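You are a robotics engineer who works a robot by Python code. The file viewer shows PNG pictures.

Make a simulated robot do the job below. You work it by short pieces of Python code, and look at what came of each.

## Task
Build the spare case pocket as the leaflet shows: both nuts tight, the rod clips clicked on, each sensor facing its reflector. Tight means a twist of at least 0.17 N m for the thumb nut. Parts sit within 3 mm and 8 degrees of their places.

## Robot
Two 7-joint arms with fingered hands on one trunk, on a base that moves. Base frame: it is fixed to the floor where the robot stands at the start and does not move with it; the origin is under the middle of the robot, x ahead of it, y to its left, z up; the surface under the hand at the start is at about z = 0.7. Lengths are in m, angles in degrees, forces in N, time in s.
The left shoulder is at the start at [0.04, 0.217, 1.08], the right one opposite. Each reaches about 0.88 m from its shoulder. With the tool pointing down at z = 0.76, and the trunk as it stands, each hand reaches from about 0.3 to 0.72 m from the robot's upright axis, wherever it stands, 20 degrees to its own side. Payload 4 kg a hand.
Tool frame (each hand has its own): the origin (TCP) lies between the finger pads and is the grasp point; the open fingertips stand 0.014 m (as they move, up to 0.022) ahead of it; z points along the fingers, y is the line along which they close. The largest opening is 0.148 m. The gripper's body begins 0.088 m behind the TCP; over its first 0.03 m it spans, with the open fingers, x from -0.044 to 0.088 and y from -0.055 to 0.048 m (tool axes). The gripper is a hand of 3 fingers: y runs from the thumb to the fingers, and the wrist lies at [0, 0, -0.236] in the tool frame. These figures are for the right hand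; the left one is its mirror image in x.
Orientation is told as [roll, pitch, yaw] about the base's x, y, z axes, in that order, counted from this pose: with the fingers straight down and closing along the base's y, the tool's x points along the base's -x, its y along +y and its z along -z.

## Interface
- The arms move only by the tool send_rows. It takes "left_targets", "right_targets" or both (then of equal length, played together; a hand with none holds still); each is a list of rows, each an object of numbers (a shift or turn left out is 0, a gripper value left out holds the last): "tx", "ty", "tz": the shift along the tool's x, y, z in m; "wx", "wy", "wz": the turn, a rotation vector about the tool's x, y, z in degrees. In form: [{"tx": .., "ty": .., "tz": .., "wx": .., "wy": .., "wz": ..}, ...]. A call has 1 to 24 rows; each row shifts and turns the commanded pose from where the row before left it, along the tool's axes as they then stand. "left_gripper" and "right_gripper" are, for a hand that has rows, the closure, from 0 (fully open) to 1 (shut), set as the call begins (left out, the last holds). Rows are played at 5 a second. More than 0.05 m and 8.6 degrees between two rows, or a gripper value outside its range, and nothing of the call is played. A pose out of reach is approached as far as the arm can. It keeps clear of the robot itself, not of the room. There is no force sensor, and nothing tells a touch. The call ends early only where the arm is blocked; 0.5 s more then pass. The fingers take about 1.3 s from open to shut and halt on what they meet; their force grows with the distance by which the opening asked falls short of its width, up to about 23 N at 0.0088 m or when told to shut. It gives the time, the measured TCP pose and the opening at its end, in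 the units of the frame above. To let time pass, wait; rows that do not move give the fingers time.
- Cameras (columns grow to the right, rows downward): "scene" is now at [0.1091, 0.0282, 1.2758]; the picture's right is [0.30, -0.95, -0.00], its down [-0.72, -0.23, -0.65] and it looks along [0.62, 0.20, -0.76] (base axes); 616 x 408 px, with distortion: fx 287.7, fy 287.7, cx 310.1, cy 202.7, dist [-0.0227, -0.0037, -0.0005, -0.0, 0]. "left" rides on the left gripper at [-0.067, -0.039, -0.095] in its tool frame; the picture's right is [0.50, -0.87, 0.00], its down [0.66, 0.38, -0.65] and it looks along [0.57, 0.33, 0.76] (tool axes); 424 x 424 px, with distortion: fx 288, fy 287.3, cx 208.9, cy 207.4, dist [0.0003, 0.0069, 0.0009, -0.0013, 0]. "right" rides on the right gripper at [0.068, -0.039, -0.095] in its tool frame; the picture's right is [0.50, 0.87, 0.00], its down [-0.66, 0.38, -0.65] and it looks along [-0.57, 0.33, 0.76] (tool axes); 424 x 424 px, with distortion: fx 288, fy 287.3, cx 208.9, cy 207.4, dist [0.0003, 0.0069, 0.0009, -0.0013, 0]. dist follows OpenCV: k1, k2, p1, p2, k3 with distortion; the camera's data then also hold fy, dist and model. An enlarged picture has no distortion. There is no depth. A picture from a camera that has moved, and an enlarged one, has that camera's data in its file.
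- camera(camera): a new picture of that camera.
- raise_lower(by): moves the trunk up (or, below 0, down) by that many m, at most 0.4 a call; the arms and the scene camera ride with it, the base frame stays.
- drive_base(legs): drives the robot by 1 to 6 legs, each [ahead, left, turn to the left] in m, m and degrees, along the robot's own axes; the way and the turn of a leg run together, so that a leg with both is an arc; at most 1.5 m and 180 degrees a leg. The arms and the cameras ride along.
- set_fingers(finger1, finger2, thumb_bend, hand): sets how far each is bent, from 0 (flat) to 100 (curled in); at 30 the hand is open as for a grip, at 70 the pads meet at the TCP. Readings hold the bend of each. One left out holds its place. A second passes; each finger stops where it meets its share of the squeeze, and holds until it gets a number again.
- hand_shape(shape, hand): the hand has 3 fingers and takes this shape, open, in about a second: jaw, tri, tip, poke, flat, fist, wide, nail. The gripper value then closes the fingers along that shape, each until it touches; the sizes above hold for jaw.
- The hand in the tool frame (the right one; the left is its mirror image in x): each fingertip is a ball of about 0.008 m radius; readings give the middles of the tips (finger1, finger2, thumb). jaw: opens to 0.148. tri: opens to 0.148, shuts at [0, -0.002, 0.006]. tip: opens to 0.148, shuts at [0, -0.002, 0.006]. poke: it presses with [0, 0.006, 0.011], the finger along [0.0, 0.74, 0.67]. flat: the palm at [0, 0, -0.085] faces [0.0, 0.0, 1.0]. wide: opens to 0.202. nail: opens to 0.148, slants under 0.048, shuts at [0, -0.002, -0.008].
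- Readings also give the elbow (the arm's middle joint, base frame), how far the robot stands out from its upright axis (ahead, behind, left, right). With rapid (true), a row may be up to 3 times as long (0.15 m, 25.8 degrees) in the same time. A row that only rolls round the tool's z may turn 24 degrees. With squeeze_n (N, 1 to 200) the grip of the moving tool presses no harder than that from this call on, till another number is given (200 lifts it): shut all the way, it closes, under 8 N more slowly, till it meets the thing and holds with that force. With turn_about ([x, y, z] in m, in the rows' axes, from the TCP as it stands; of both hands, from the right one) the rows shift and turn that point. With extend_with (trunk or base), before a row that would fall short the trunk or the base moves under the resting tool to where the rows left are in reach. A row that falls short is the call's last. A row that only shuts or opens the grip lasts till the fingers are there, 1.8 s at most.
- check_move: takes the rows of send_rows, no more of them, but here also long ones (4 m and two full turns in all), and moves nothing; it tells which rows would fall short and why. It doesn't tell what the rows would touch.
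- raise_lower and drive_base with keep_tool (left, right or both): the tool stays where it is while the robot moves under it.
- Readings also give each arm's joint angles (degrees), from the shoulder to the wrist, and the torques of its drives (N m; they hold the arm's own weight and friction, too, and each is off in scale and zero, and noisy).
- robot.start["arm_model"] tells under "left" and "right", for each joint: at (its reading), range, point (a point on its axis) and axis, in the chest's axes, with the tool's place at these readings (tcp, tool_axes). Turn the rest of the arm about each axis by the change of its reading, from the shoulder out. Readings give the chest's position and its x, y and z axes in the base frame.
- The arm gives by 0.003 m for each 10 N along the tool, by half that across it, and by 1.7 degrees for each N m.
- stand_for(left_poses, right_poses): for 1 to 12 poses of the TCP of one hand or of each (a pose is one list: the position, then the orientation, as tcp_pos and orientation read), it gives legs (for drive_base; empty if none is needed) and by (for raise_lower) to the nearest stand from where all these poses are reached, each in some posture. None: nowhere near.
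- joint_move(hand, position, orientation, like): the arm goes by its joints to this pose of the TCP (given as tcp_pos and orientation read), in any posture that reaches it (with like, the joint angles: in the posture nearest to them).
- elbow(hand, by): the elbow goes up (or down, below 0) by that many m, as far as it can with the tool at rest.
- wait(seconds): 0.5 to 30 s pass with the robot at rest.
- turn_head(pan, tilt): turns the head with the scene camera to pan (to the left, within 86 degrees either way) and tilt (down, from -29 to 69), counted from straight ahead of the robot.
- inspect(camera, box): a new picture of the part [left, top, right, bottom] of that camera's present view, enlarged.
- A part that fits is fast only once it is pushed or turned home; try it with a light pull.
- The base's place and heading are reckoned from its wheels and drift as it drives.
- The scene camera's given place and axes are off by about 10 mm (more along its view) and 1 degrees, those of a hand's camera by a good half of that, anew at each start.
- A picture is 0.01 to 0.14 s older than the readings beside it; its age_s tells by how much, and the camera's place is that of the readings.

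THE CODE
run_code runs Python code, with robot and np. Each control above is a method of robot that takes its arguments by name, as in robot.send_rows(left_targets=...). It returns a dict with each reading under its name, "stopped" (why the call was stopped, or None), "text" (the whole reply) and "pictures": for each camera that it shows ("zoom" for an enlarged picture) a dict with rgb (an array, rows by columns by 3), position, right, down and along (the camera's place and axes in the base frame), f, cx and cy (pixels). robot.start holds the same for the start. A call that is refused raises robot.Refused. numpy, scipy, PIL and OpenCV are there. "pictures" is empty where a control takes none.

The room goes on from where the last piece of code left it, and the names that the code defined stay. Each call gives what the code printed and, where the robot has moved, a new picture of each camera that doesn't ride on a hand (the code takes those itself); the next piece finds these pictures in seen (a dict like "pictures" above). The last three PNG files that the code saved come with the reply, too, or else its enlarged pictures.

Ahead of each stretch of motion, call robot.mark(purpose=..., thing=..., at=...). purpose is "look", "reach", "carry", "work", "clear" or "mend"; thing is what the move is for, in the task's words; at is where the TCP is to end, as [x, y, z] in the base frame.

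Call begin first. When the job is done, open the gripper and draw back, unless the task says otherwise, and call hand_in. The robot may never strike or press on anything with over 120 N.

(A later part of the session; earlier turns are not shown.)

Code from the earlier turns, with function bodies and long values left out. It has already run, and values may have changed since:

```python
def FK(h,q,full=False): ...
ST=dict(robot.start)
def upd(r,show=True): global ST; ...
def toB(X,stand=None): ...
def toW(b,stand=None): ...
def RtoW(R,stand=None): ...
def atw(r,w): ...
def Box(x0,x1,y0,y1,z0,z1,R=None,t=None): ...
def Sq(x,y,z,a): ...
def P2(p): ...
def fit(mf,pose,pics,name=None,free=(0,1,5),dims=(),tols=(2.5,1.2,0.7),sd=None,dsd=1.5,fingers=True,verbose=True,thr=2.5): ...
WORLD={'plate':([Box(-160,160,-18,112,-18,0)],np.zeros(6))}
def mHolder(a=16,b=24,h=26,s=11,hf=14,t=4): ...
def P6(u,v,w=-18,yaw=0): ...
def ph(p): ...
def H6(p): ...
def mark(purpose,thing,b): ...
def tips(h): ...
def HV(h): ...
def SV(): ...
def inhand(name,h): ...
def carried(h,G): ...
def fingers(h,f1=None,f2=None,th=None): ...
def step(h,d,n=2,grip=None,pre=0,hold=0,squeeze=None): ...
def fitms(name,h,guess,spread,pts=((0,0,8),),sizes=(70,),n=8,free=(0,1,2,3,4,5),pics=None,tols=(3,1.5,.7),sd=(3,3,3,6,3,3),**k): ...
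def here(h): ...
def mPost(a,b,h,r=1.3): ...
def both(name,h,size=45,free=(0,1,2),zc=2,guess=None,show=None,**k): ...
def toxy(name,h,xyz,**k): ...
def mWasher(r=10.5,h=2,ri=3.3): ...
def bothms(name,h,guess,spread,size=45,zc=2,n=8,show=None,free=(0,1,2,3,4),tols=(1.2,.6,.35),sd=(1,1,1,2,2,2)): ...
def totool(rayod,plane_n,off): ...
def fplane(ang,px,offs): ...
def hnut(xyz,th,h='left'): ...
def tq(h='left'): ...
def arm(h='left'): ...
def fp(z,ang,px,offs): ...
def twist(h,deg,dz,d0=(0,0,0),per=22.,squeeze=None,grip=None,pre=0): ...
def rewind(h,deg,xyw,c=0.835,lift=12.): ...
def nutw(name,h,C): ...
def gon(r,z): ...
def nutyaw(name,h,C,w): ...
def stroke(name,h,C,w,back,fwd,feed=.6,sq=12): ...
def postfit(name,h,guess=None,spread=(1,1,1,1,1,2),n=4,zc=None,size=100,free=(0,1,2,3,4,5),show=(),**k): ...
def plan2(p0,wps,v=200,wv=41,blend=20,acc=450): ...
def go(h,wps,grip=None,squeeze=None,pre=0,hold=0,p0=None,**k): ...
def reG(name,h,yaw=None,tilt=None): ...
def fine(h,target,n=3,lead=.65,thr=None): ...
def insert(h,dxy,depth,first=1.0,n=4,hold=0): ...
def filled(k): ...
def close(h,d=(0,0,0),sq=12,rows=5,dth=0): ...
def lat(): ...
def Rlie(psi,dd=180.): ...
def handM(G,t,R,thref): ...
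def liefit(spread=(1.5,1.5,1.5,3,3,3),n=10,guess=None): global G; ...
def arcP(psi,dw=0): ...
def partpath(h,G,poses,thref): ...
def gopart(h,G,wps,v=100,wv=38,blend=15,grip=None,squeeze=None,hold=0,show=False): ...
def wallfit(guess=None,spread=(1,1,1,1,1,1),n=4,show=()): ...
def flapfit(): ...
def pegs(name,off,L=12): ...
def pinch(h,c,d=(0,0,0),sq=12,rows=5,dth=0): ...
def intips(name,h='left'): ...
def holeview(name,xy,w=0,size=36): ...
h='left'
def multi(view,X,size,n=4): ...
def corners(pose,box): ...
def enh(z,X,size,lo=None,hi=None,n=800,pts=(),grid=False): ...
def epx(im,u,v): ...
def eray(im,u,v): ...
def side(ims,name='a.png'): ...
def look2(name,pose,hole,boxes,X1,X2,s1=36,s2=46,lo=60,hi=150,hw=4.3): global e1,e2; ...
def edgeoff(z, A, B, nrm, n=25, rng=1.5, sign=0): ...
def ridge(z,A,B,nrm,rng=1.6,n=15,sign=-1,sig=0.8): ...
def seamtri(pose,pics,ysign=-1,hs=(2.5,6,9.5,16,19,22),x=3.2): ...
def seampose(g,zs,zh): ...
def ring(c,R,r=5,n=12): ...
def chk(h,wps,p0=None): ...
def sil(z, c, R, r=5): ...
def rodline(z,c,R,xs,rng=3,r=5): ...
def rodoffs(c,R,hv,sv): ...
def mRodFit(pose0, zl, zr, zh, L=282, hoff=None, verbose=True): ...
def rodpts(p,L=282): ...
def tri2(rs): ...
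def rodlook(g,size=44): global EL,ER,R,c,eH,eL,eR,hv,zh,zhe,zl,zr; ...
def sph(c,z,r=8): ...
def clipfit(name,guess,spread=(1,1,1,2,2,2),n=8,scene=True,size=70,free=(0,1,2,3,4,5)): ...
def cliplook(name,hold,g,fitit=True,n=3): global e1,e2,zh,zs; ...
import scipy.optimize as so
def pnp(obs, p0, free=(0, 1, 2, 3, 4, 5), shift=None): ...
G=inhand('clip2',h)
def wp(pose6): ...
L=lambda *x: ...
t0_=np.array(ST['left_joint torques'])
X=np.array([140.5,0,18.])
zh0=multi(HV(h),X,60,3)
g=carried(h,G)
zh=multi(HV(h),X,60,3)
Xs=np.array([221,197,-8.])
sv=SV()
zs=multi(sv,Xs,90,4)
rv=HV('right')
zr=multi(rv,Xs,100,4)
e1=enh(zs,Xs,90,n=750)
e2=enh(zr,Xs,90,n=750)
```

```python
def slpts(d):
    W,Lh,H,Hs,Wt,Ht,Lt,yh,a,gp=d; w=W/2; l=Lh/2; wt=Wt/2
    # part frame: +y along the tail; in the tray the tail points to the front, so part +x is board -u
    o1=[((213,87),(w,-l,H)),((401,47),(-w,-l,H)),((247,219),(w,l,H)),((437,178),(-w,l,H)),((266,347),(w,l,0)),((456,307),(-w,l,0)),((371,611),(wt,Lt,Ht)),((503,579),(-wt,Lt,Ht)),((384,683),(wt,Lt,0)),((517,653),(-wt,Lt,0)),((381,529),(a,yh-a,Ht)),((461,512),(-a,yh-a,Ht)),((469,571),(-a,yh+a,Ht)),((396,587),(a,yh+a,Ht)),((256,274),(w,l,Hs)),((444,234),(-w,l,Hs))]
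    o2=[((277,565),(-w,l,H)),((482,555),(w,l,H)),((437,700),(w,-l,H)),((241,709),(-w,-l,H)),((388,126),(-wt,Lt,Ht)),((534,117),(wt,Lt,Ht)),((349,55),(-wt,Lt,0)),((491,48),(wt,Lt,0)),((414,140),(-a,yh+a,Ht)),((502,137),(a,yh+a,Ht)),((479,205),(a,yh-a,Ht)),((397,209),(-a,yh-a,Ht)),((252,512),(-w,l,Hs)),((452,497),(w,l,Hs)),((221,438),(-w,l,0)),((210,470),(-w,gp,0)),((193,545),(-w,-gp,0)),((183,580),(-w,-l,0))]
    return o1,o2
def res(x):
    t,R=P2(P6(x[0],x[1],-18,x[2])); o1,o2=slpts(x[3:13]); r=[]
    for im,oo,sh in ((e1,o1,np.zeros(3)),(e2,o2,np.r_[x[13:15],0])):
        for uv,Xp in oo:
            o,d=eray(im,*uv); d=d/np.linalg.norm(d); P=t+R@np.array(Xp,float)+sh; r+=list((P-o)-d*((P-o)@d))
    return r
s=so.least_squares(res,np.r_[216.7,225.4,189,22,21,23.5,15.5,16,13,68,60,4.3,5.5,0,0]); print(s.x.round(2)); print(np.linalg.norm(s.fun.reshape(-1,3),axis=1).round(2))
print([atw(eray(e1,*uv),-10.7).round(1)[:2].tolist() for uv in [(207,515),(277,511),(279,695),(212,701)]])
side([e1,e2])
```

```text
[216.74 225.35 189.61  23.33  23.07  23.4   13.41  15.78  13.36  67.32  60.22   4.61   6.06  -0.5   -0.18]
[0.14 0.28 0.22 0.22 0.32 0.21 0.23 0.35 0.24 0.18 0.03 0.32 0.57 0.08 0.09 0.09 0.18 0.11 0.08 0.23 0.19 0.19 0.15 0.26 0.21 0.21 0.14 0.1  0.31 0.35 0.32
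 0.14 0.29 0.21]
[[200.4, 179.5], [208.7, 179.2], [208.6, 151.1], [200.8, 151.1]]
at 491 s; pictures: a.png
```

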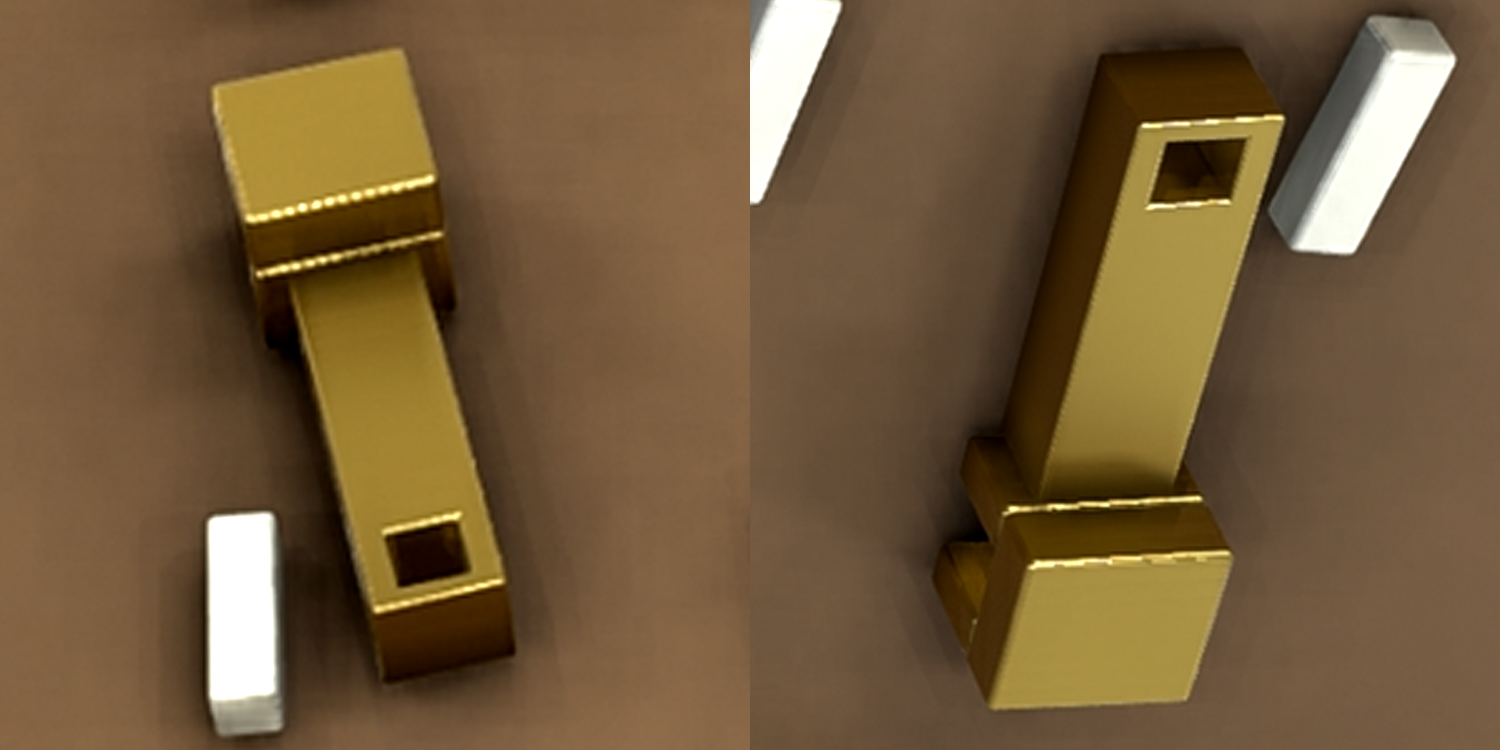

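```python
def mSl(W=23.5,Lh=23.3,H=23.6,Hs=13.6,Wt=15.9,Ht=13.5,Lt=67.6,yh=60.2,gp=5.8):
    w=W/2;l=Lh/2
    return Box(-w,w,-l,l,Hs,H)+Box(-w,w,-l,-gp,0,Hs)+Box(-w,w,gp,l,0,Hs)+Box(-Wt/2,Wt/2,l,Lt,0,Ht)+Sq(0,yh,Ht,4.45)
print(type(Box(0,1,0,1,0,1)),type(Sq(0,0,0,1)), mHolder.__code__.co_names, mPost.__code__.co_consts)
ey=np.array([-np.sin(np.radians(189.6)),np.cos(np.radians(189.6))]); c0=np.array([216.74,225.35])+17.9*ey; print(c0)
pre=[(142,-18,100,0,0,90),(c0[0],c0[1],100,0,0,99.6),(c0[0],c0[1],-1,0,0,99.6),(c0[0],c0[1],60,0,0,99.6)]
for name,ths in (('plus',(150,210,268,270)),('minus',(40,-30,-88,-90))):
    print(name); chk(h,pre+[(190,40,100,0,0,ths[0]),(40,15,100,0,0,ths[1]),(-110,17.9,70,0,0,ths[2]),(-110,17.9,24,0,0,ths[3])])
```

```text
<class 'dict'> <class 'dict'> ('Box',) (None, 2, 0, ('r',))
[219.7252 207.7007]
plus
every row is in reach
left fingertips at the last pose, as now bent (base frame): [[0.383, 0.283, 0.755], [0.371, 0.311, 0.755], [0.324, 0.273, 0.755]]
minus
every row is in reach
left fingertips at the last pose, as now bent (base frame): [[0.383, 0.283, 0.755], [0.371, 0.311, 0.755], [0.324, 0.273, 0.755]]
at 491 s; pictures: scene
```

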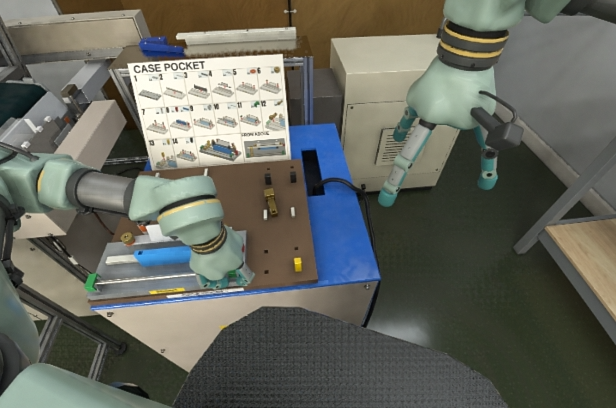

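```python
def mSl(W=23.5,Lh=23.3,H=23.6,Hs=13.6,Wt=15.9,Ht=13.5,Lt=67.6,yh=60.2,gp=5.8):
    w=W/2;l=Lh/2
    return [Box(-w,w,-l,l,Hs,H),Box(-w,w,-l,-gp,0,Hs),Box(-w,w,gp,l,0,Hs),Box(-Wt/2,Wt/2,l,Lt,0,Ht),Sq(0,yh,Ht,4.45)]
WORLD['slider']=(mSl(),P6(216.74,225.35,-18,189.6))
print([type(x) for x in mHolder()], Sq(0,0,0,1))
o=FK('left',np.array(ST['left_joint angles']),True); print([np.shape(x) for x in o])
Cp=np.array(ST['chest position']); CA=np.array(ST['chest axes'])
X0,R0=FK('left',np.array(ST['left_joint angles']))[:2]
print(toB(Cp+CA.T@X0), here(h)[:3])
```

```text
[<class 'dict'>, <class 'dict'>, <class 'dict'>, <class 'dict'>] {'k': 'l', 'P': array([[-0.5, -0.5,  0. ],
       [ 0.5, -0.5,  0. ],
       [ 0.5,  0.5,  0. ],
       [-0.5,  0.5,  0. ]]), 'R': array([[1., 0., 0.],
       [0., 1., 0.],
       [0., 0., 1.]]), 't': array([0., 0., 0.])}
[(3,), (3, 3), (7, 3), (7, 3)]
[142.0446 -20.1655  33.7269] [141.8237 -18.5772  29.3321]
at 491 s; pictures: none, as the robot has not moved
```

```python
def mSl(W=23.5,Lh=23.3,H=23.6,Hs=13.6,Wt=15.9,Ht=13.5,Lt=67.6,yh=60.2,gp=5.8):
    w=W/2;l=Lh/2
    return [Box(-w,w,-l,l,Hs,H),Box(-w,w,-l,-gp,0,Hs),Box(-w,w,gp,l,0,Hs),Box(-Wt/2,Wt/2,l,Lt,0,Ht),Sq(0,yh,Ht,8.9)]
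WORLD['slider']=(mSl(),P6(216.74,225.35,-18,189.6))
from scipy.spatial.transform import Rotation as Rot_
def posture(pose,j3,q0):
    t,R=ph(np.array(H6(pose),float)); Xc=CA@(toW(t)-Cp); Rc=CA@RtoW(R)
    def f(x):
        q=np.r_[x[:2],j3,x[2:]]; X,RR=FK('left',q)[:2]; return np.r_[(X-Xc)*1000,Rot_.from_matrix(RR@Rc.T).as_rotvec()*300]
    s=so.least_squares(f,np.r_[q0[:2],q0[3:]]); q=np.r_[s.x[:2],j3,s.x[2:]]; P=FK('left',q,True)[2]
    return q,toB(Cp+CA.T@P[3]),np.abs(s.fun).max()
q0=np.array([110,100,-105,120,-135,125,-170.])
for j3 in (-85,-95,-105,-115,-125,-135,-145):
    q,el,er=posture((-110,17.9,24,-90),j3,q0); print(q.round(0),'j7+360',round(q[6]+360),'elbow',el.round(0),round(er,1)); q0=q
```

```text
[  58.  101.  -85.  122. -121.   76. -153.] j7+360 207 elbow [-276. -169.  384.] 0.0
[  70.  101.  -95.  122. -123.   80. -155.] j7+360 205 elbow [-278. -175.  371.] 0.0
[  82.  101. -105.  122. -125.   83. -157.] j7+360 203 elbow [-280. -180.  358.] 0.0
[  95.  102. -115.  122. -128.   88. -159.] j7+360 201 elbow [-281. -186.  343.] 0.0
[ 108.  104. -125.  122. -131.   93. -162.] j7+360 198 elbow [-282. -192.  324.] 0.0
[ 123.  107. -135.  122. -137.  102. -168.] j7+360 192 elbow [-280. -201.  294.] 0.0
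[ 151.  121. -145.  122. -161.  133. -192.] j7+360 168 elbow [-250. -215.  198.] 0.0
at 491 s; pictures: none, as the robot has not moved
```

```python
p=here(h)
mark('reach','slider',(c0[0],c0[1],0))
go(h,[(p[0],p[1],50,1.5,-0.5,90),(146,-12,92,0,0,91),(c0[0]-6,c0[1]-20,80,0,0,98),(c0[0],c0[1],36,0,0,99.6)],v=[90,130,220,110],blend=[10,22,25],squeeze=16)
fingers(h,61.5,61.5,51)
q=WORLD['slider'][1]; t=np.array([220,205,-6.]); hv=HV(h); zh=multi(hv,t,110,2); sv=SV(); zs=multi(sv,t,100,2)
print(len(sv.obs),sv.d,len(hv.obs),hv.d)
for z in (zs,zh): r=fit(WORLD['slider'][0],q,[z],name='slider',free=(0,1,5))
r=r[0] if isinstance(r,tuple) else r
def slc(q): return corners(q,(-11.75,11.75,-11.65,11.65,0,23.6))+corners(q,(-7.95,7.95,67.6,67.6,0,13.5))+corners(q,(-4.4,4.4,55.8,64.6,13.5,13.5))
side([enh(zs,t,100,n=750,pts=slc(r)),enh(zh,t,100,n=750,pts=slc(r))])
```

```text
left 11 rows, at [219.39 206.74  36.35  -0.01   0.11  99.53] err [-0.33 -0.96  0.35 -0.01  0.11 -0.07] width 44.4 t 493.5 j [79.5, 42.6, -87.8, 83.2, -128.6, 101.3, 43.5] elbow [-17.  58. 310.] tq [17.39, 1.66, 7.4, 0.58, -0.07, -0.01, -0.05] None
left fingers at [218.9  206.88  36.25   0.01   0.1   99.52] tips [[-20.9, 12.5, 6.8], [21.2, 12.7, 5.6], [0.3, -43.2, 6.5]] [61.0, 61.0, 51.0] t 494.3
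1 [ 0.0002 -0.0001  0.0001 -0.     -0.0002 -0.0002] 0 [0. 0. 0. 0. 0. 0.]
slider pose [217.01 224.91 -18.     0.     0.   189.32]  sd [0.05 0.05 0.08] n 227 med 0.20
slider pose [215.66 223.34 -18.     0.     0.   189.22]  sd [0.03 0.03 0.1 ] n 172 med 0.16
at 494 s; pictures: scene, a.png
```

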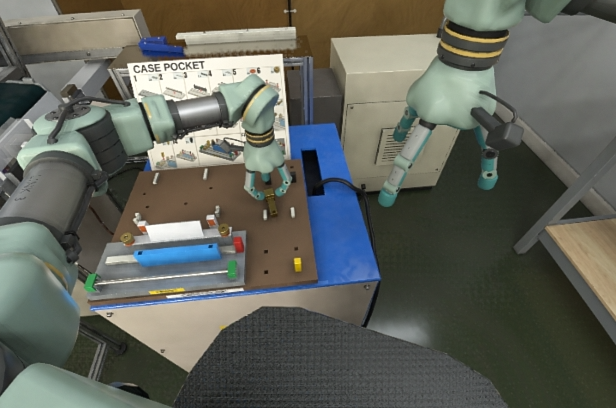

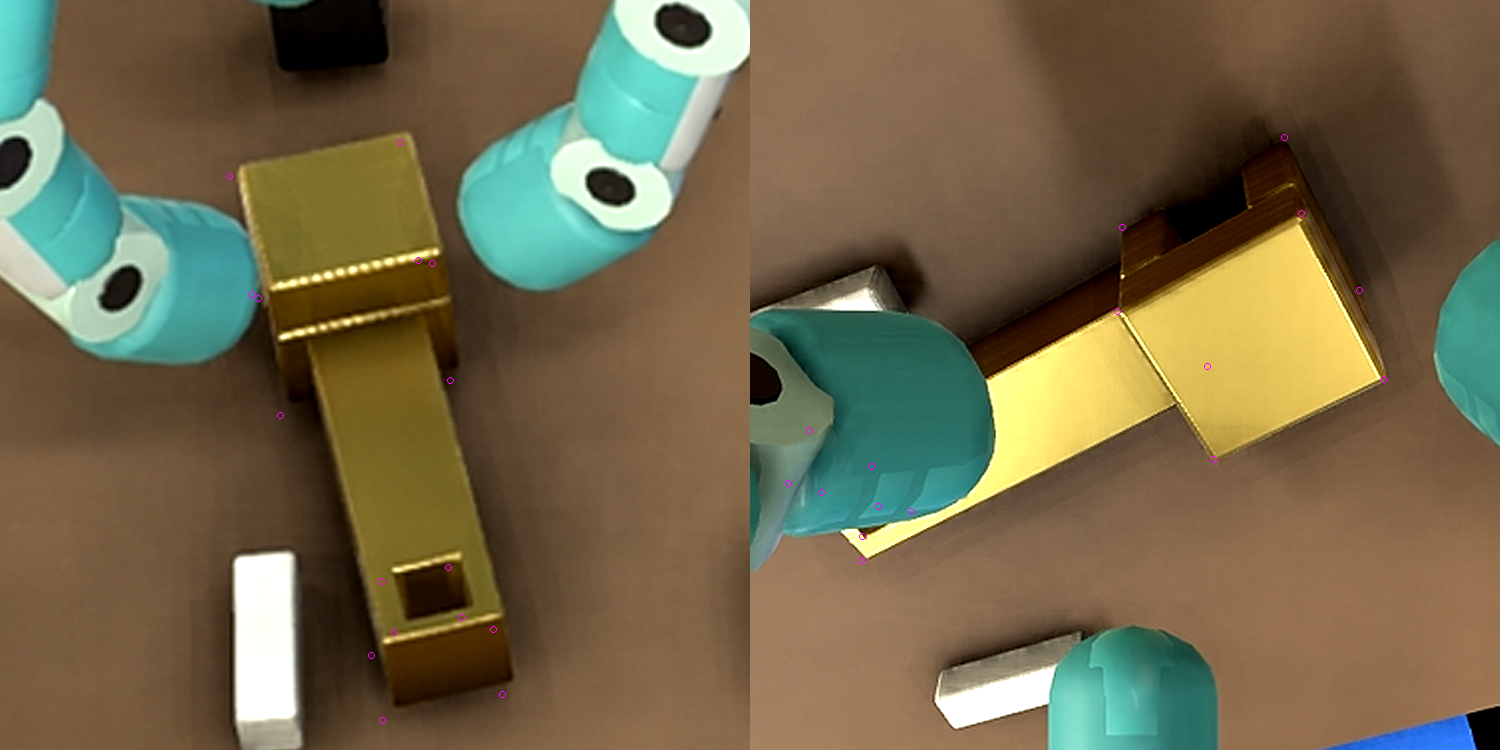

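```python
WORLD['slider']=(WORLD['slider'][0],r)
go(h,[(218.55,205.7,-0.3,0,0,99.3)],v=60)
t=np.array([218,212,-6.]); zh=multi(HV(h),t,90,2)
r=fit(WORLD['slider'][0],r,[zh],name='slider',free=(0,1,5)); r=r[0] if isinstance(r,tuple) else r
r2=fit(WORLD['slider'][0],r,[zh],name='slider',free=(0,1,2,5))
WORLD['slider']=(WORLD['slider'][0],r); intips('slider')
zs=multi(SV(),t,100,2); side([enh(zs,t,100,n=750),enh(zh,t,85,n=750,pts=slc(r))])
```

```text
left 4 rows, at [219.3  206.94   0.2   -0.03   0.03  99.46] err [ 0.75  1.24  0.5  -0.03  0.03  0.16] width 44.4 t 495.6 j [75.4, 41.8, -87.6, 81.2, -129.5, 97.1, 44.5] elbow [-15.  57. 284.] tq [17.78, 1.87, 7.29, 0.78, -0.16, 0.13, 0.01] None
slider pose [217.88 223.72 -18.     0.     0.   189.17]  sd [0.04 0.03 0.06] n 224 med 0.15
slider pose [217.76 223.74 -17.69   0.     0.   189.08]  sd [0.08 0.03 0.11 0.06] n 225 med 0.16
tips in part frame [[22.1, 29.4, 11.4], [-20.0, 29.4, 12.6], [1.2, -26.4, 11.7]]
at 496 s; pictures: scene, a.png
```

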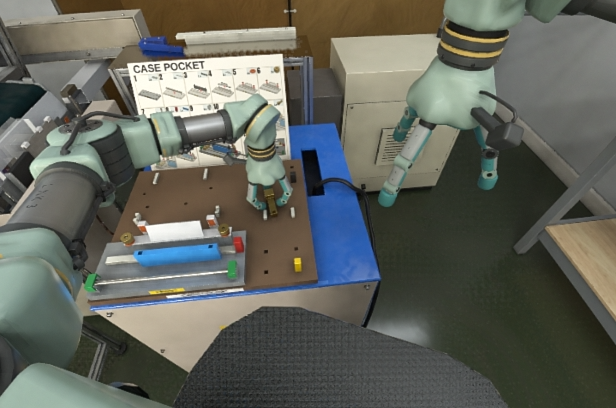

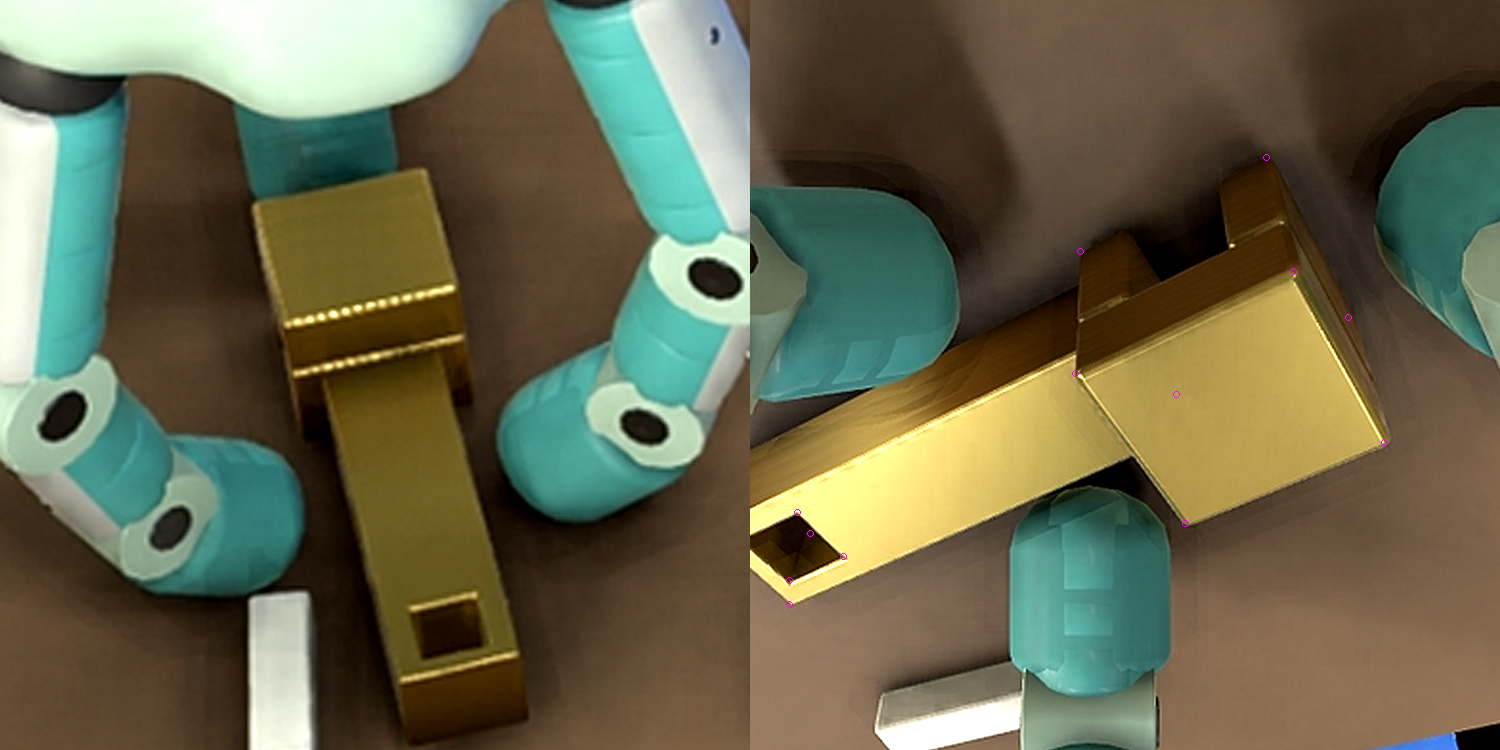

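```python
step(h,(1.1,0,-1.1,0,0,-0.2),n=1)
fingers(h,70,70,58.3)
upd(robot.wait(seconds=0.6)); print(tips(h).tolist(),ST['left_bend'],here(h))
zh=multi(HV(h),t,90,2); zs=multi(SV(),t,100,2)
def slfit(g,pics,spread=(1,1,1,1,1,1),n=8,free=(0,1,2,3,4,5)):
    fitms('slider',h,np.array(g,float),spread,n=n,pics=pics,free=free); return WORLD['slider'][1]
r=slfit(r,[zh],spread=(1,2,.5,1,1,1)); intips('slider')
side([enh(zs,t,100,n=750),enh(zh,t,85,n=750,pts=slc(r))])
```

```text
left step [ 1.1  0.  -1.1  0.   0.  -0.2] at [220.16 205.41  -2.35  -0.07  -0.07  98.99] moved [ 0.86 -1.54 -2.55 -0.04 -0.1  -0.47] width 44.4 t 496.3
left fingers at [220.58 204.83   0.86  -0.12  -0.07  99.08] tips [[-14.2, 6.8, 8.1], [15.6, 7.5, 9.4], [-0.3, -30.4, 5.5]] [64.0, 64.0, 57.0] t 497.6
[[-13.899999999999999, 7.6, 10.5], [15.4, 6.8999999999999995, 9.799999999999999], [-0.3, -30.4, 5.5]] [64.0, 64.0, 58.0] [220.4241 204.8311   0.9234  -0.1491  -0.0256  99.0869]
scores [355, 354, 353, 352, 346, 344, 280, 255]
slider pose [219.53 223.16 -18.12   5.7   -1.13 191.52]  sd [0.38 0.14 0.39 0.19 0.36 0.19] n 96 med 0.10
tips in part frame [[16.6, 24.2, 11.5], [-12.7, 24.8, 11.1], [1.3, -13.4, 12.3]]
at 498 s; pictures: scene, a.png
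```

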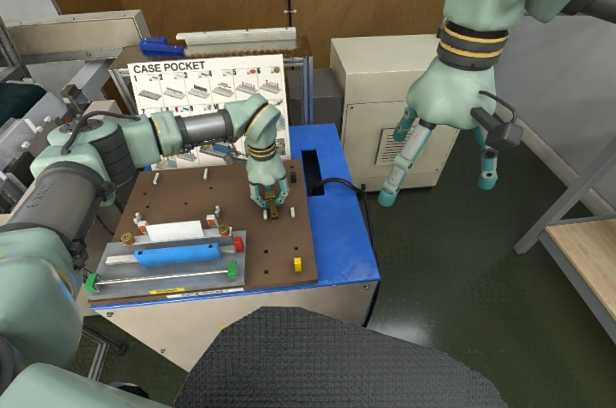

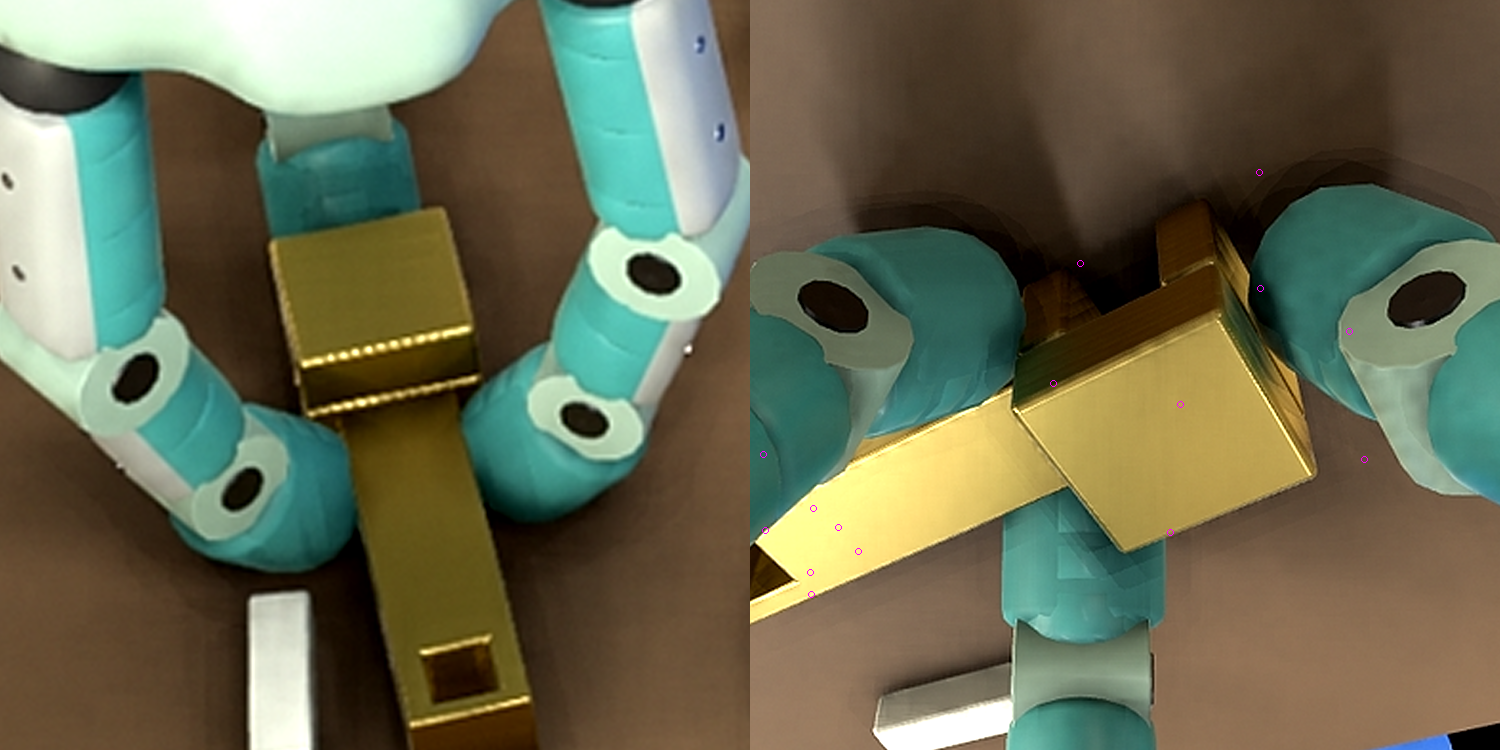

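```python
r=slfit((219.5,216.7,-18,0,0,189.2),[zh],spread=(1,1.5,.3,.5,.5,1),n=12); intips('slider')
r=slfit((219.5,216.7,-18,0,0,189.2),[zh],spread=(1,1.5,0,0,0,1),n=12,free=(0,1,5)); intips('slider')
side([enh(zs,t,100,n=750),enh(zh,t,85,n=750,pts=slc(r))])
```

```text
scores [620, 620, 615, 609, 608, 600, 600, 600, 599, 595, 591, 570]
slider pose [218.99 216.16 -17.09   0.69   1.12 188.78]  sd [0.15 0.06 0.16 0.13 0.23 0.11] n 169 med 0.13
tips in part frame [[14.3, 19.0, 7.6], [-15.0, 18.1, 8.8], [1.0, -19.2, 12.1]]
scores [583, 583, 579, 578, 574, 572, 571, 570, 566, 562, 560, 559]
slider pose [219.97 215.9  -18.     0.     0.   188.07]  sd [0.04 0.03 0.07] n 168 med 0.16
tips in part frame [[14.9, 18.9, 8.4], [-14.4, 17.7, 9.1], [1.9, -19.4, 13.3]]
at 498 s; pictures: a.png
```

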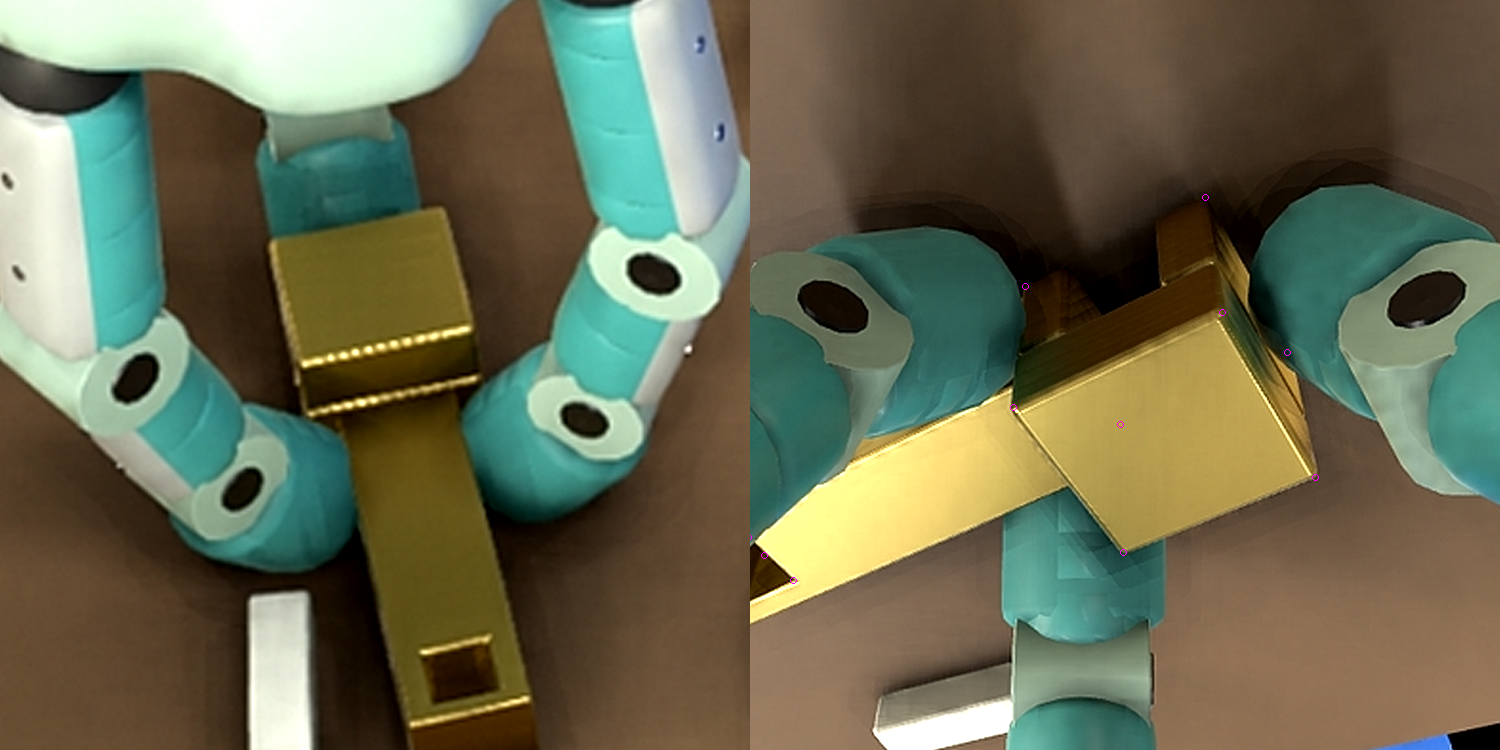

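```python
mark('mend','slider',(221.6,198,-1))
fingers(h,63,63,51)
ey=np.array([-np.sin(np.radians(188.6)),np.cos(np.radians(188.6))])
step(h,(7.2*ey[0]+0.2,7.2*ey[1],1.2,0,0,-0.4),n=2)
t=np.array([221,205,-6.]); zh=multi(HV(h),t,90,2)
r=slfit((219.8,215.9,-18,0,0,188.4),[zh],spread=(1,1.5,0,0,0,1),n=10,free=(0,1,5)); intips('slider')
side([enh(zh,t,85,n=750,pts=slc(r))])
```

```text
left fingers at [220.41 205.85   0.51  -0.1    0.04  99.08] tips [[-13.9, 7.6, 10.5], [15.6, 6.3, 10.5], [-0.3, -42.0, 6.2]] [64.0, 63.0, 52.0] t 499.6
left step [ 1.28 -7.12  1.2   0.    0.   -0.4 ] at [221.36 199.6    0.75  -0.02  -0.02  98.81] moved [ 0.76 -6.41  0.33  0.06 -0.04 -0.27] width 35.7 t 500.6
scores [700, 689, 448, 442, 436, 436, 430, 381, 362, 315]
slider pose [221.11 212.26 -18.     0.     0.   191.85]  sd [0.04 0.03 0.07] n 197 med 0.16
tips in part frame [[15.1, 19.9, 8.6], [-14.8, 19.5, 9.6], [0.4, -29.5, 12.5]]
at 501 s; pictures: scene, a.png
```

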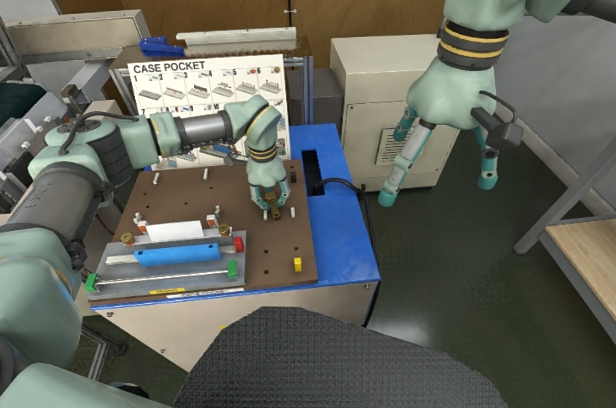

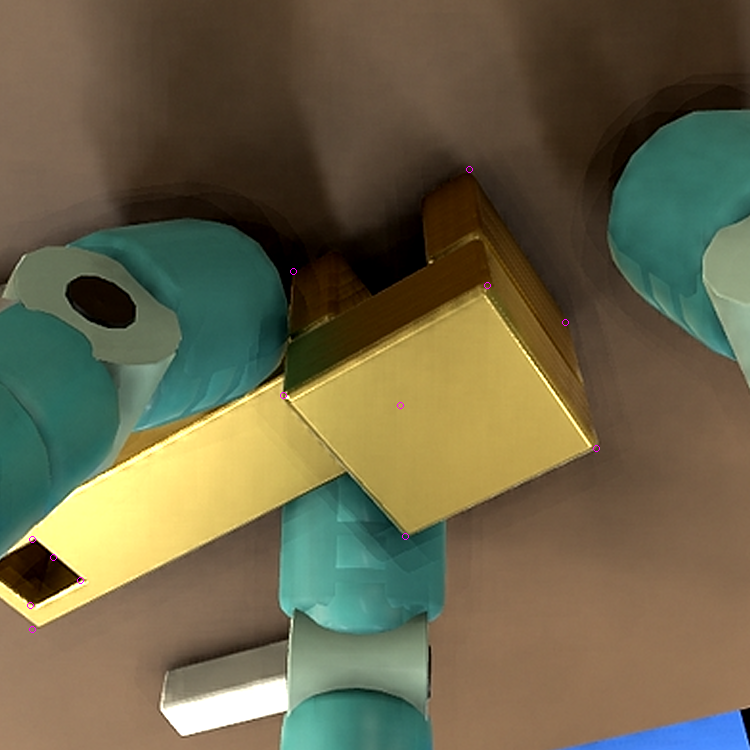

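```python
fingers(h,70,70,58.0)
upd(robot.wait(seconds=0.5)); print(tips(h).tolist(),ST['left_bend'],here(h))
zh=multi(HV(h),t,90,2)
r=slfit(r,[zh],spread=(1,1,.4,.5,.5,1),n=12); intips('slider')
side([enh(zh,t,85,n=750,pts=slc(r))])
```

```text
left fingers at [222.1  200.15   0.86  -0.1    0.01  98.49] tips [[-13.1, 9.0, 8.8], [13.9, 6.5, 9.2], [-0.2, -30.5, 5.2]] [64.0, 64.0, 56.0] t 501.6
[[-13.899999999999999, 9.299999999999999, 10.1], [14.3, 7.3, 8.200000000000001], [-0.2, -30.5, 5.2]] [64.0, 64.0, 56.0] [222.1791 200.3229   0.9605  -0.1059   0.0084  98.4788]
scores [607, 606, 606, 603, 603, 603, 603, 602, 602, 601, 601, 598]
slider pose [219.69 211.89 -17.59   0.5    0.54 192.1 ]  sd [0.17 0.08 0.2  0.13 0.21 0.1 ] n 155 med 0.09
tips in part frame [[14.5, 20.2, 8.6], [-13.7, 19.9, 10.7], [-1.6, -18.7, 13.1]]
at 503 s; pictures: scene, a.png
```

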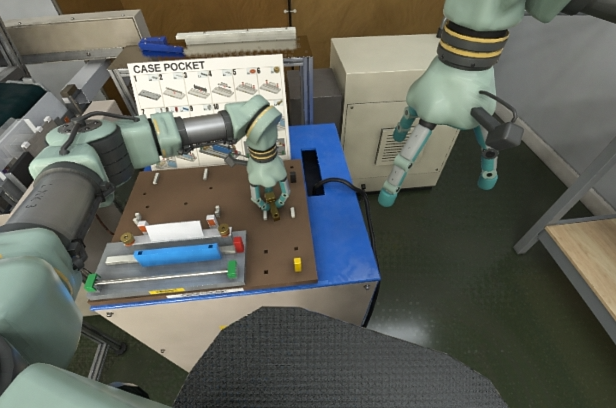

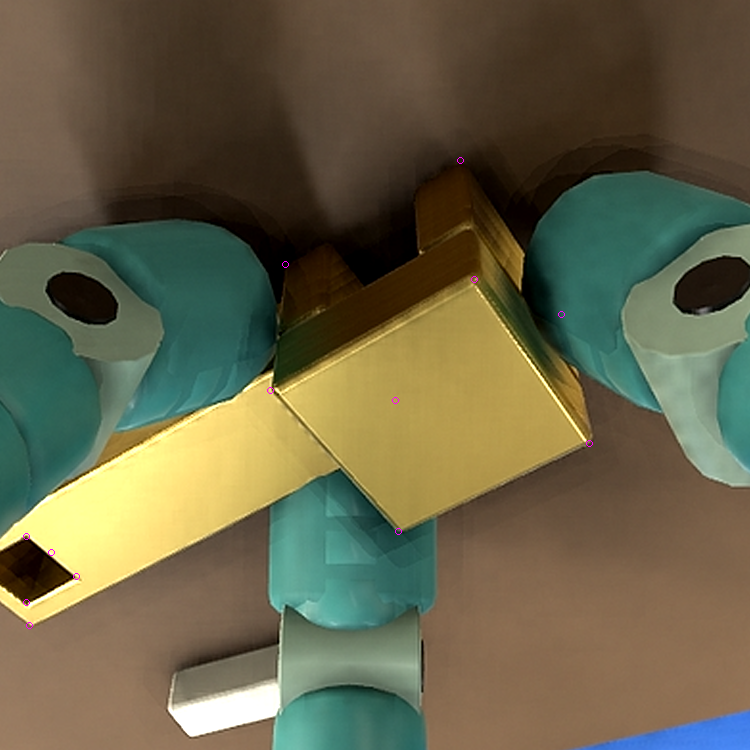

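```python
G=inhand('slider',h)
mark('carry','slider',(-110,11,28))
step(h,(0,0,15),n=3)
g=carried(h,G); print(g,tips(h).tolist())
t=t+[0,0,13]; zh=multi(HV(h),t,90,2); zs=multi(SV(),t,100,2)
r=slfit(g,[zh],spread=(1,1,1,2,2,1.5),n=12); intips('slider')
side([enh(zs,t,100,n=750,pts=slc(r)),enh(zh,t,85,n=750,pts=slc(r))])
```

```text
left step [ 0.  0. 15.  0.  0.  0.] at [222.25 198.78  15.02  -0.14  -0.04  98.44] moved [ 0.07 -1.54 14.06 -0.04 -0.05 -0.04] width 30.3 t 503.6
[ 219.7798  210.3443   -3.5412    0.4602    0.4966 -167.937 ] [[-16.299999999999997, 9.5, 10.8], [10.9, 7.3, 8.3], [-0.1, -33.0, 7.1000000000000005]]
scores [454, 454, 451, 449, 446, 443, 437, 436, 409, 398, 392, 334]
slider pose [ 217.36  210.29   -3.53   -0.09    5.66 -170.68]  sd [0.17 0.07 0.21 0.17 0.39 0.12] n 138 med 0.17
tips in part frame [[14.2, 21.3, 6.7], [-12.7, 19.5, 11.9], [-2.3, -21.0, 11.3]]
at 504 s; pictures: scene, a.png
```

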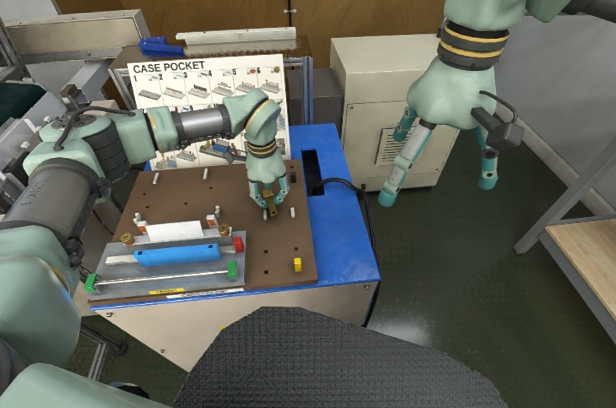

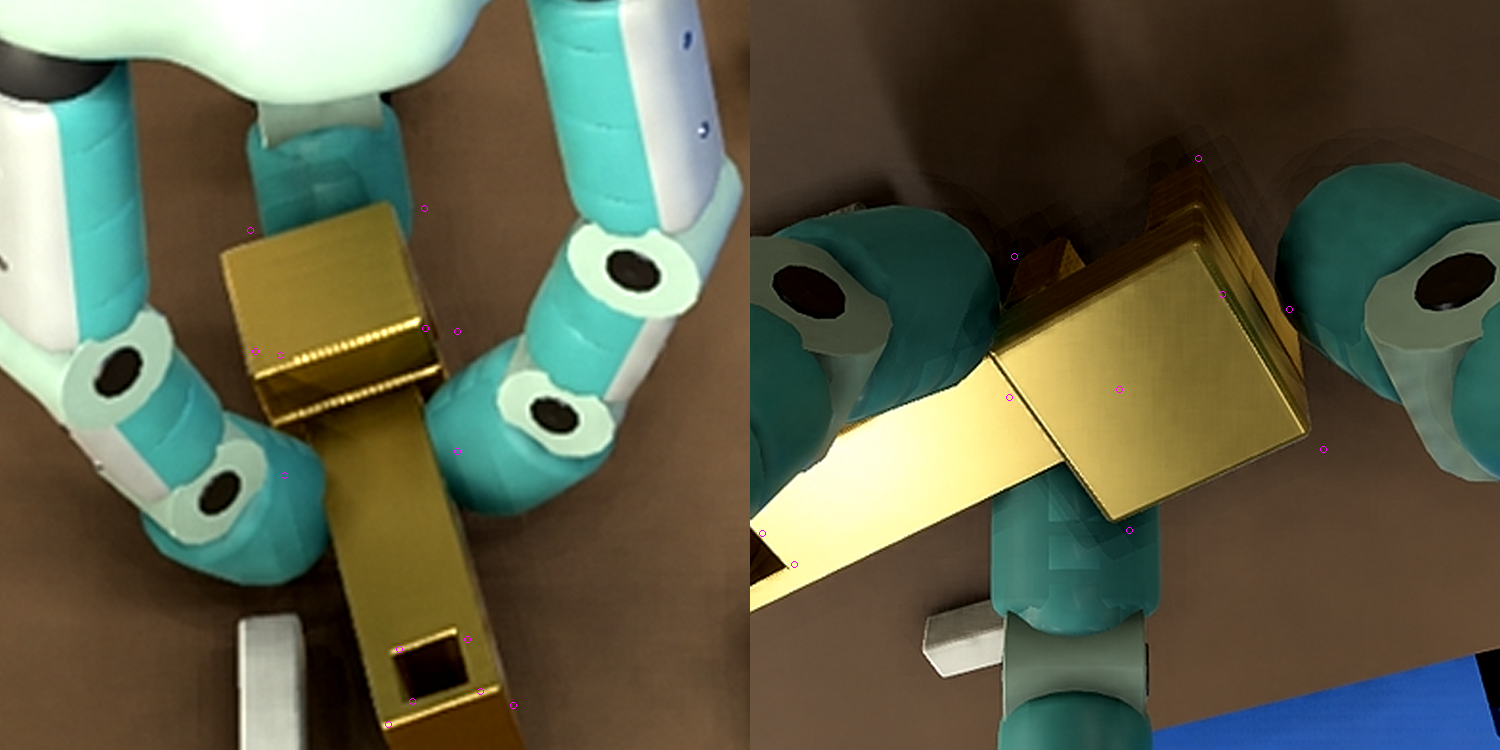

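```python
e1=enh(zs,t,100,n=750); e2=enh(zh,t,85,n=750)
w_,l_,H_=11.6,11.5,23.45
o1=[(e1,(221,253),(w_,-l_,H_)),(e1,(390,201),(-w_,-l_,H_)),(e1,(256,375),(w_,l_,H_)),(e1,(420,321),(-w_,l_,H_)),(e1,(383,728),(7.85,67.4,13.4)),(e1,(498,686),(-7.85,67.4,13.4)),(e1,(391,652),(4.5,55.7,13.4)),(e1,(457,629),(-4.5,55.7,13.4))]
o2=[(e2,(241,355),(w_,l_,H_)),(e2,(444,242),(w_,-l_,H_)),(e2,(559,431),(-w_,-l_,H_)),(e2,(361,522),(-w_,l_,H_)),(e2,(446,163),(w_,-l_,0.1)),(e2,(321,238),(w_,5.9,0.1)),(e2,(39,570),(-4.5,55.7,13.4))]
r=pnp(o2,g); r=pnp(o1+o2,g,shift=e1)
WORLD['slider']=(WORLD['slider'][0],r); intips('slider'); print(ST['left_bend'])
side([enh(zs,t,100,n=750,pts=slc(r)),enh(zh,t,85,n=750,pts=slc(r))])
```

```text
pnp [ 219.51  210.22   -4.07    1.68   -8.96 -169.69] res [0.31 0.1  0.29 0.17 0.35 0.63 0.19] 
pnp [ 219.65  210.07   -4.35    1.3    -8.75 -170.03] res [0.3  0.31 0.33 0.25 0.09 0.45 0.19 0.04 0.33 0.26 0.3  0.19 0.34 0.68 0.05] [-0.79  1.27  0.01]
tips in part frame [[14.4, 20.7, 10.9], [-12.9, 19.2, 9.1], [-3.3, -21.4, 11.9]]
[62.0, 66.0, 57.0]
at 504 s; pictures: a.png
```

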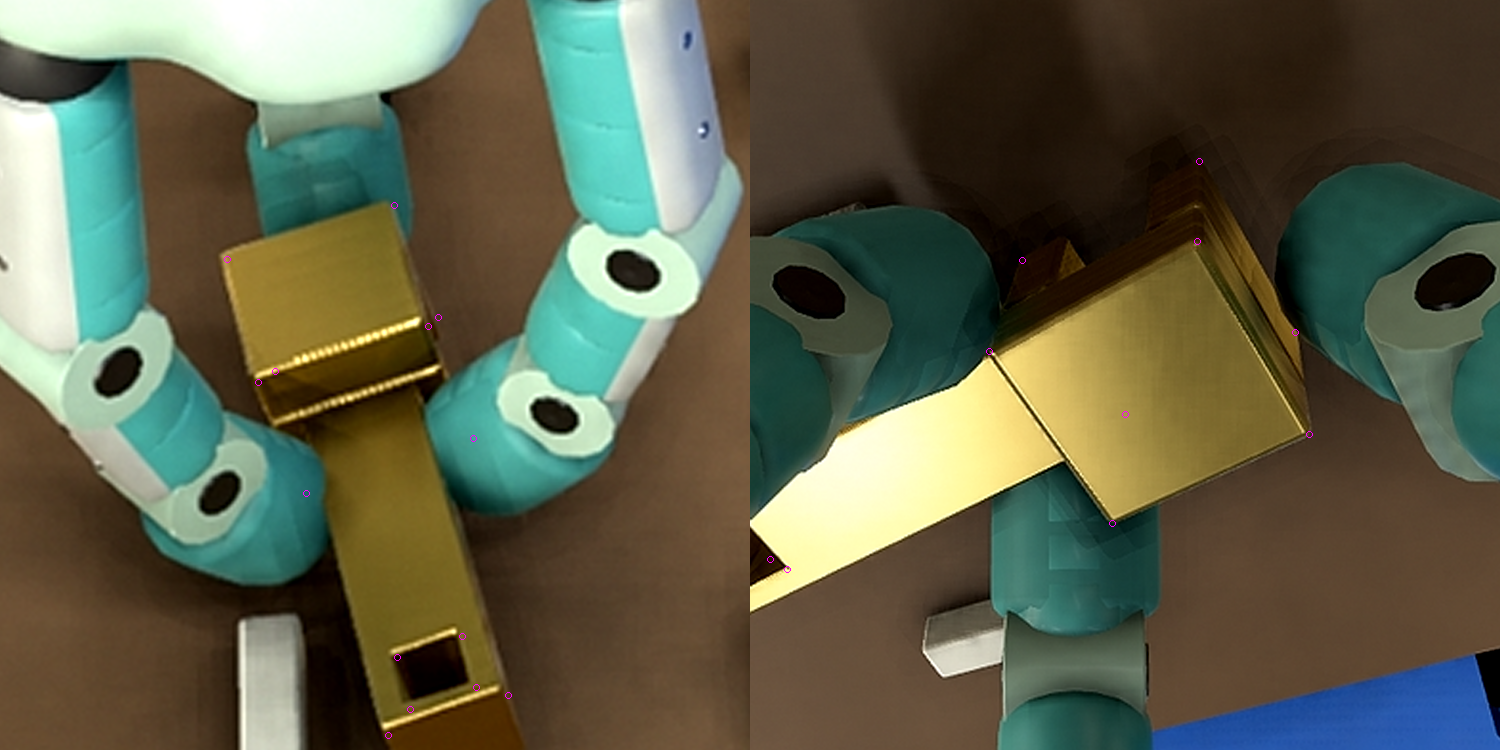

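```python
G=inhand('slider',h)
W=[(219,208,40,0,-4,-171),(195,180,96,0,0,-195),(40,70,98,0,0,-275),(-100,6,96,0,0,-352),(-110,0,34,0,0,-360)]
gopart(h,G,W,v=[80,140,170,170,90],blend=[14,25,40,18],show='only')
```

```text
[[ 222.4  198.4   25.5   -0.4    1.1   98.2]
 [ 222.7  197.8   41.    -0.8    2.8   97.9]
 [ 221.6  195.7   58.2   -1.     4.5   96.4]
 [ 214.2  187.5   77.1   -0.1    6.1   89.8]
 [ 205.9  178.6   94.     1.     7.3   82.5]
 [ 195.9  169.5  107.3    2.1    8.    75.2]
 [ 182.8  160.   114.     3.2    8.1   67.9]
 [ 167.5  150.2  115.3    4.2    7.8   60.5]
 [ 151.6  140.4  115.5    5.2    7.1   53.1]
 [ 135.8  130.8  115.7    6.1    6.4   45.7]
 [ 120.1  121.4  115.9    6.8    5.6   38.3]
 [ 104.5  112.2  116.1    7.5    4.7   30.9]
 [  89.   103.1  116.3    8.     3.6   23.5]
 [  73.7   94.1  116.4    8.4    2.6   16.1]
 [  58.6   85.3  116.6    8.7    1.5    8.7]
 [  43.9   77.4  116.7    8.8    0.3    1.3]
 [  29.5   70.3  116.8    8.8   -0.8   -6.1]
 [  15.5   64.2  116.7    8.6   -1.9  -13.4]
 [   1.9   58.8  116.6    8.3   -3.   -20.8]
 [ -11.5   54.   116.4    7.8   -4.   -28.2]
 [ -24.6   49.4  116.2    7.3   -5.   -35.6]
 [ -37.5   44.7  116.1    6.6   -5.9  -43. ]
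 [ -50.2   39.9  115.9    5.7   -6.7  -50.4]
 [ -62.7   35.1  115.7    4.8   -7.4  -57.8]
 [ -75.1   30.1  115.5    3.8   -8.   -65.2]
 [ -87.3   24.9  115.3    2.8   -8.4  -72.6]
 [ -99.3   19.6  112.9    1.7   -8.7  -80. ]
 [-107.5   15.6   98.     0.8   -8.8  -85.7]
 [-109.8   14.1   80.8    0.5   -8.8  -87.9]
 [-112.1   12.6   63.6    0.1   -8.8  -90.2]
 [-113.6   11.7   53.    -0.1   -8.8  -91.5]]
at 504 s; pictures: scene
```

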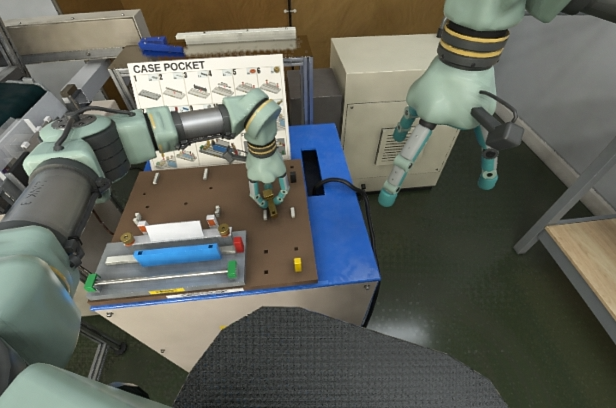

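```python
W=[(219,208,42,0,-4,-171),(195,180,104,0,0,-195),(40,70,108,0,0,-275),(-100,6,104,0,0,-352),(-110,0,36,0,0,-360)]
gopart(h,G,W,v=[80,140,170,170,90],blend=[14,25,40,18])
g=carried(h,G); print(g,tips(h).tolist(),ST['left_bend'])
t=np.array([-110,22,44.]); hv=HV(h); sv=SV(); zh=multi(hv,t,110,2); zs=multi(sv,t,110,3)
e1=enh(zs,t,110,n=750,pts=slc(g)); e2=enh(zh,t,100,n=750,pts=slc(g)); side([e1,e2]); print(len(hv.obs),len(sv.obs),sv.d)
```

```text
left 31 rows, at [-113.91   10.62   54.3     0.03   -8.68  -91.22] err [-0.34 -1.03 -0.7   0.12  0.15  0.3 ] width 30.1 t 510.7 j [100.4, 109.6, -110.8, 121.3, -119.3, 92.0, -172.3] elbow [-289. -231.  331.] tq [1.19, -3.9, 7.42, 1.01, 0.18, 0.08, -0.06] None
[-110.3292   -0.9861   35.2736    0.0786    0.1546    0.3014] [[-17.2, 8.8, 11.5], [10.7, 6.6, 8.3], [0.6, -32.099999999999994, 5.8]] [62.0, 66.0, 57.0]
0 1 [ 0.0002 -0.0001  0.0001 -0.     -0.0002 -0.0002]
at 511 s; pictures: scene, a.png
```

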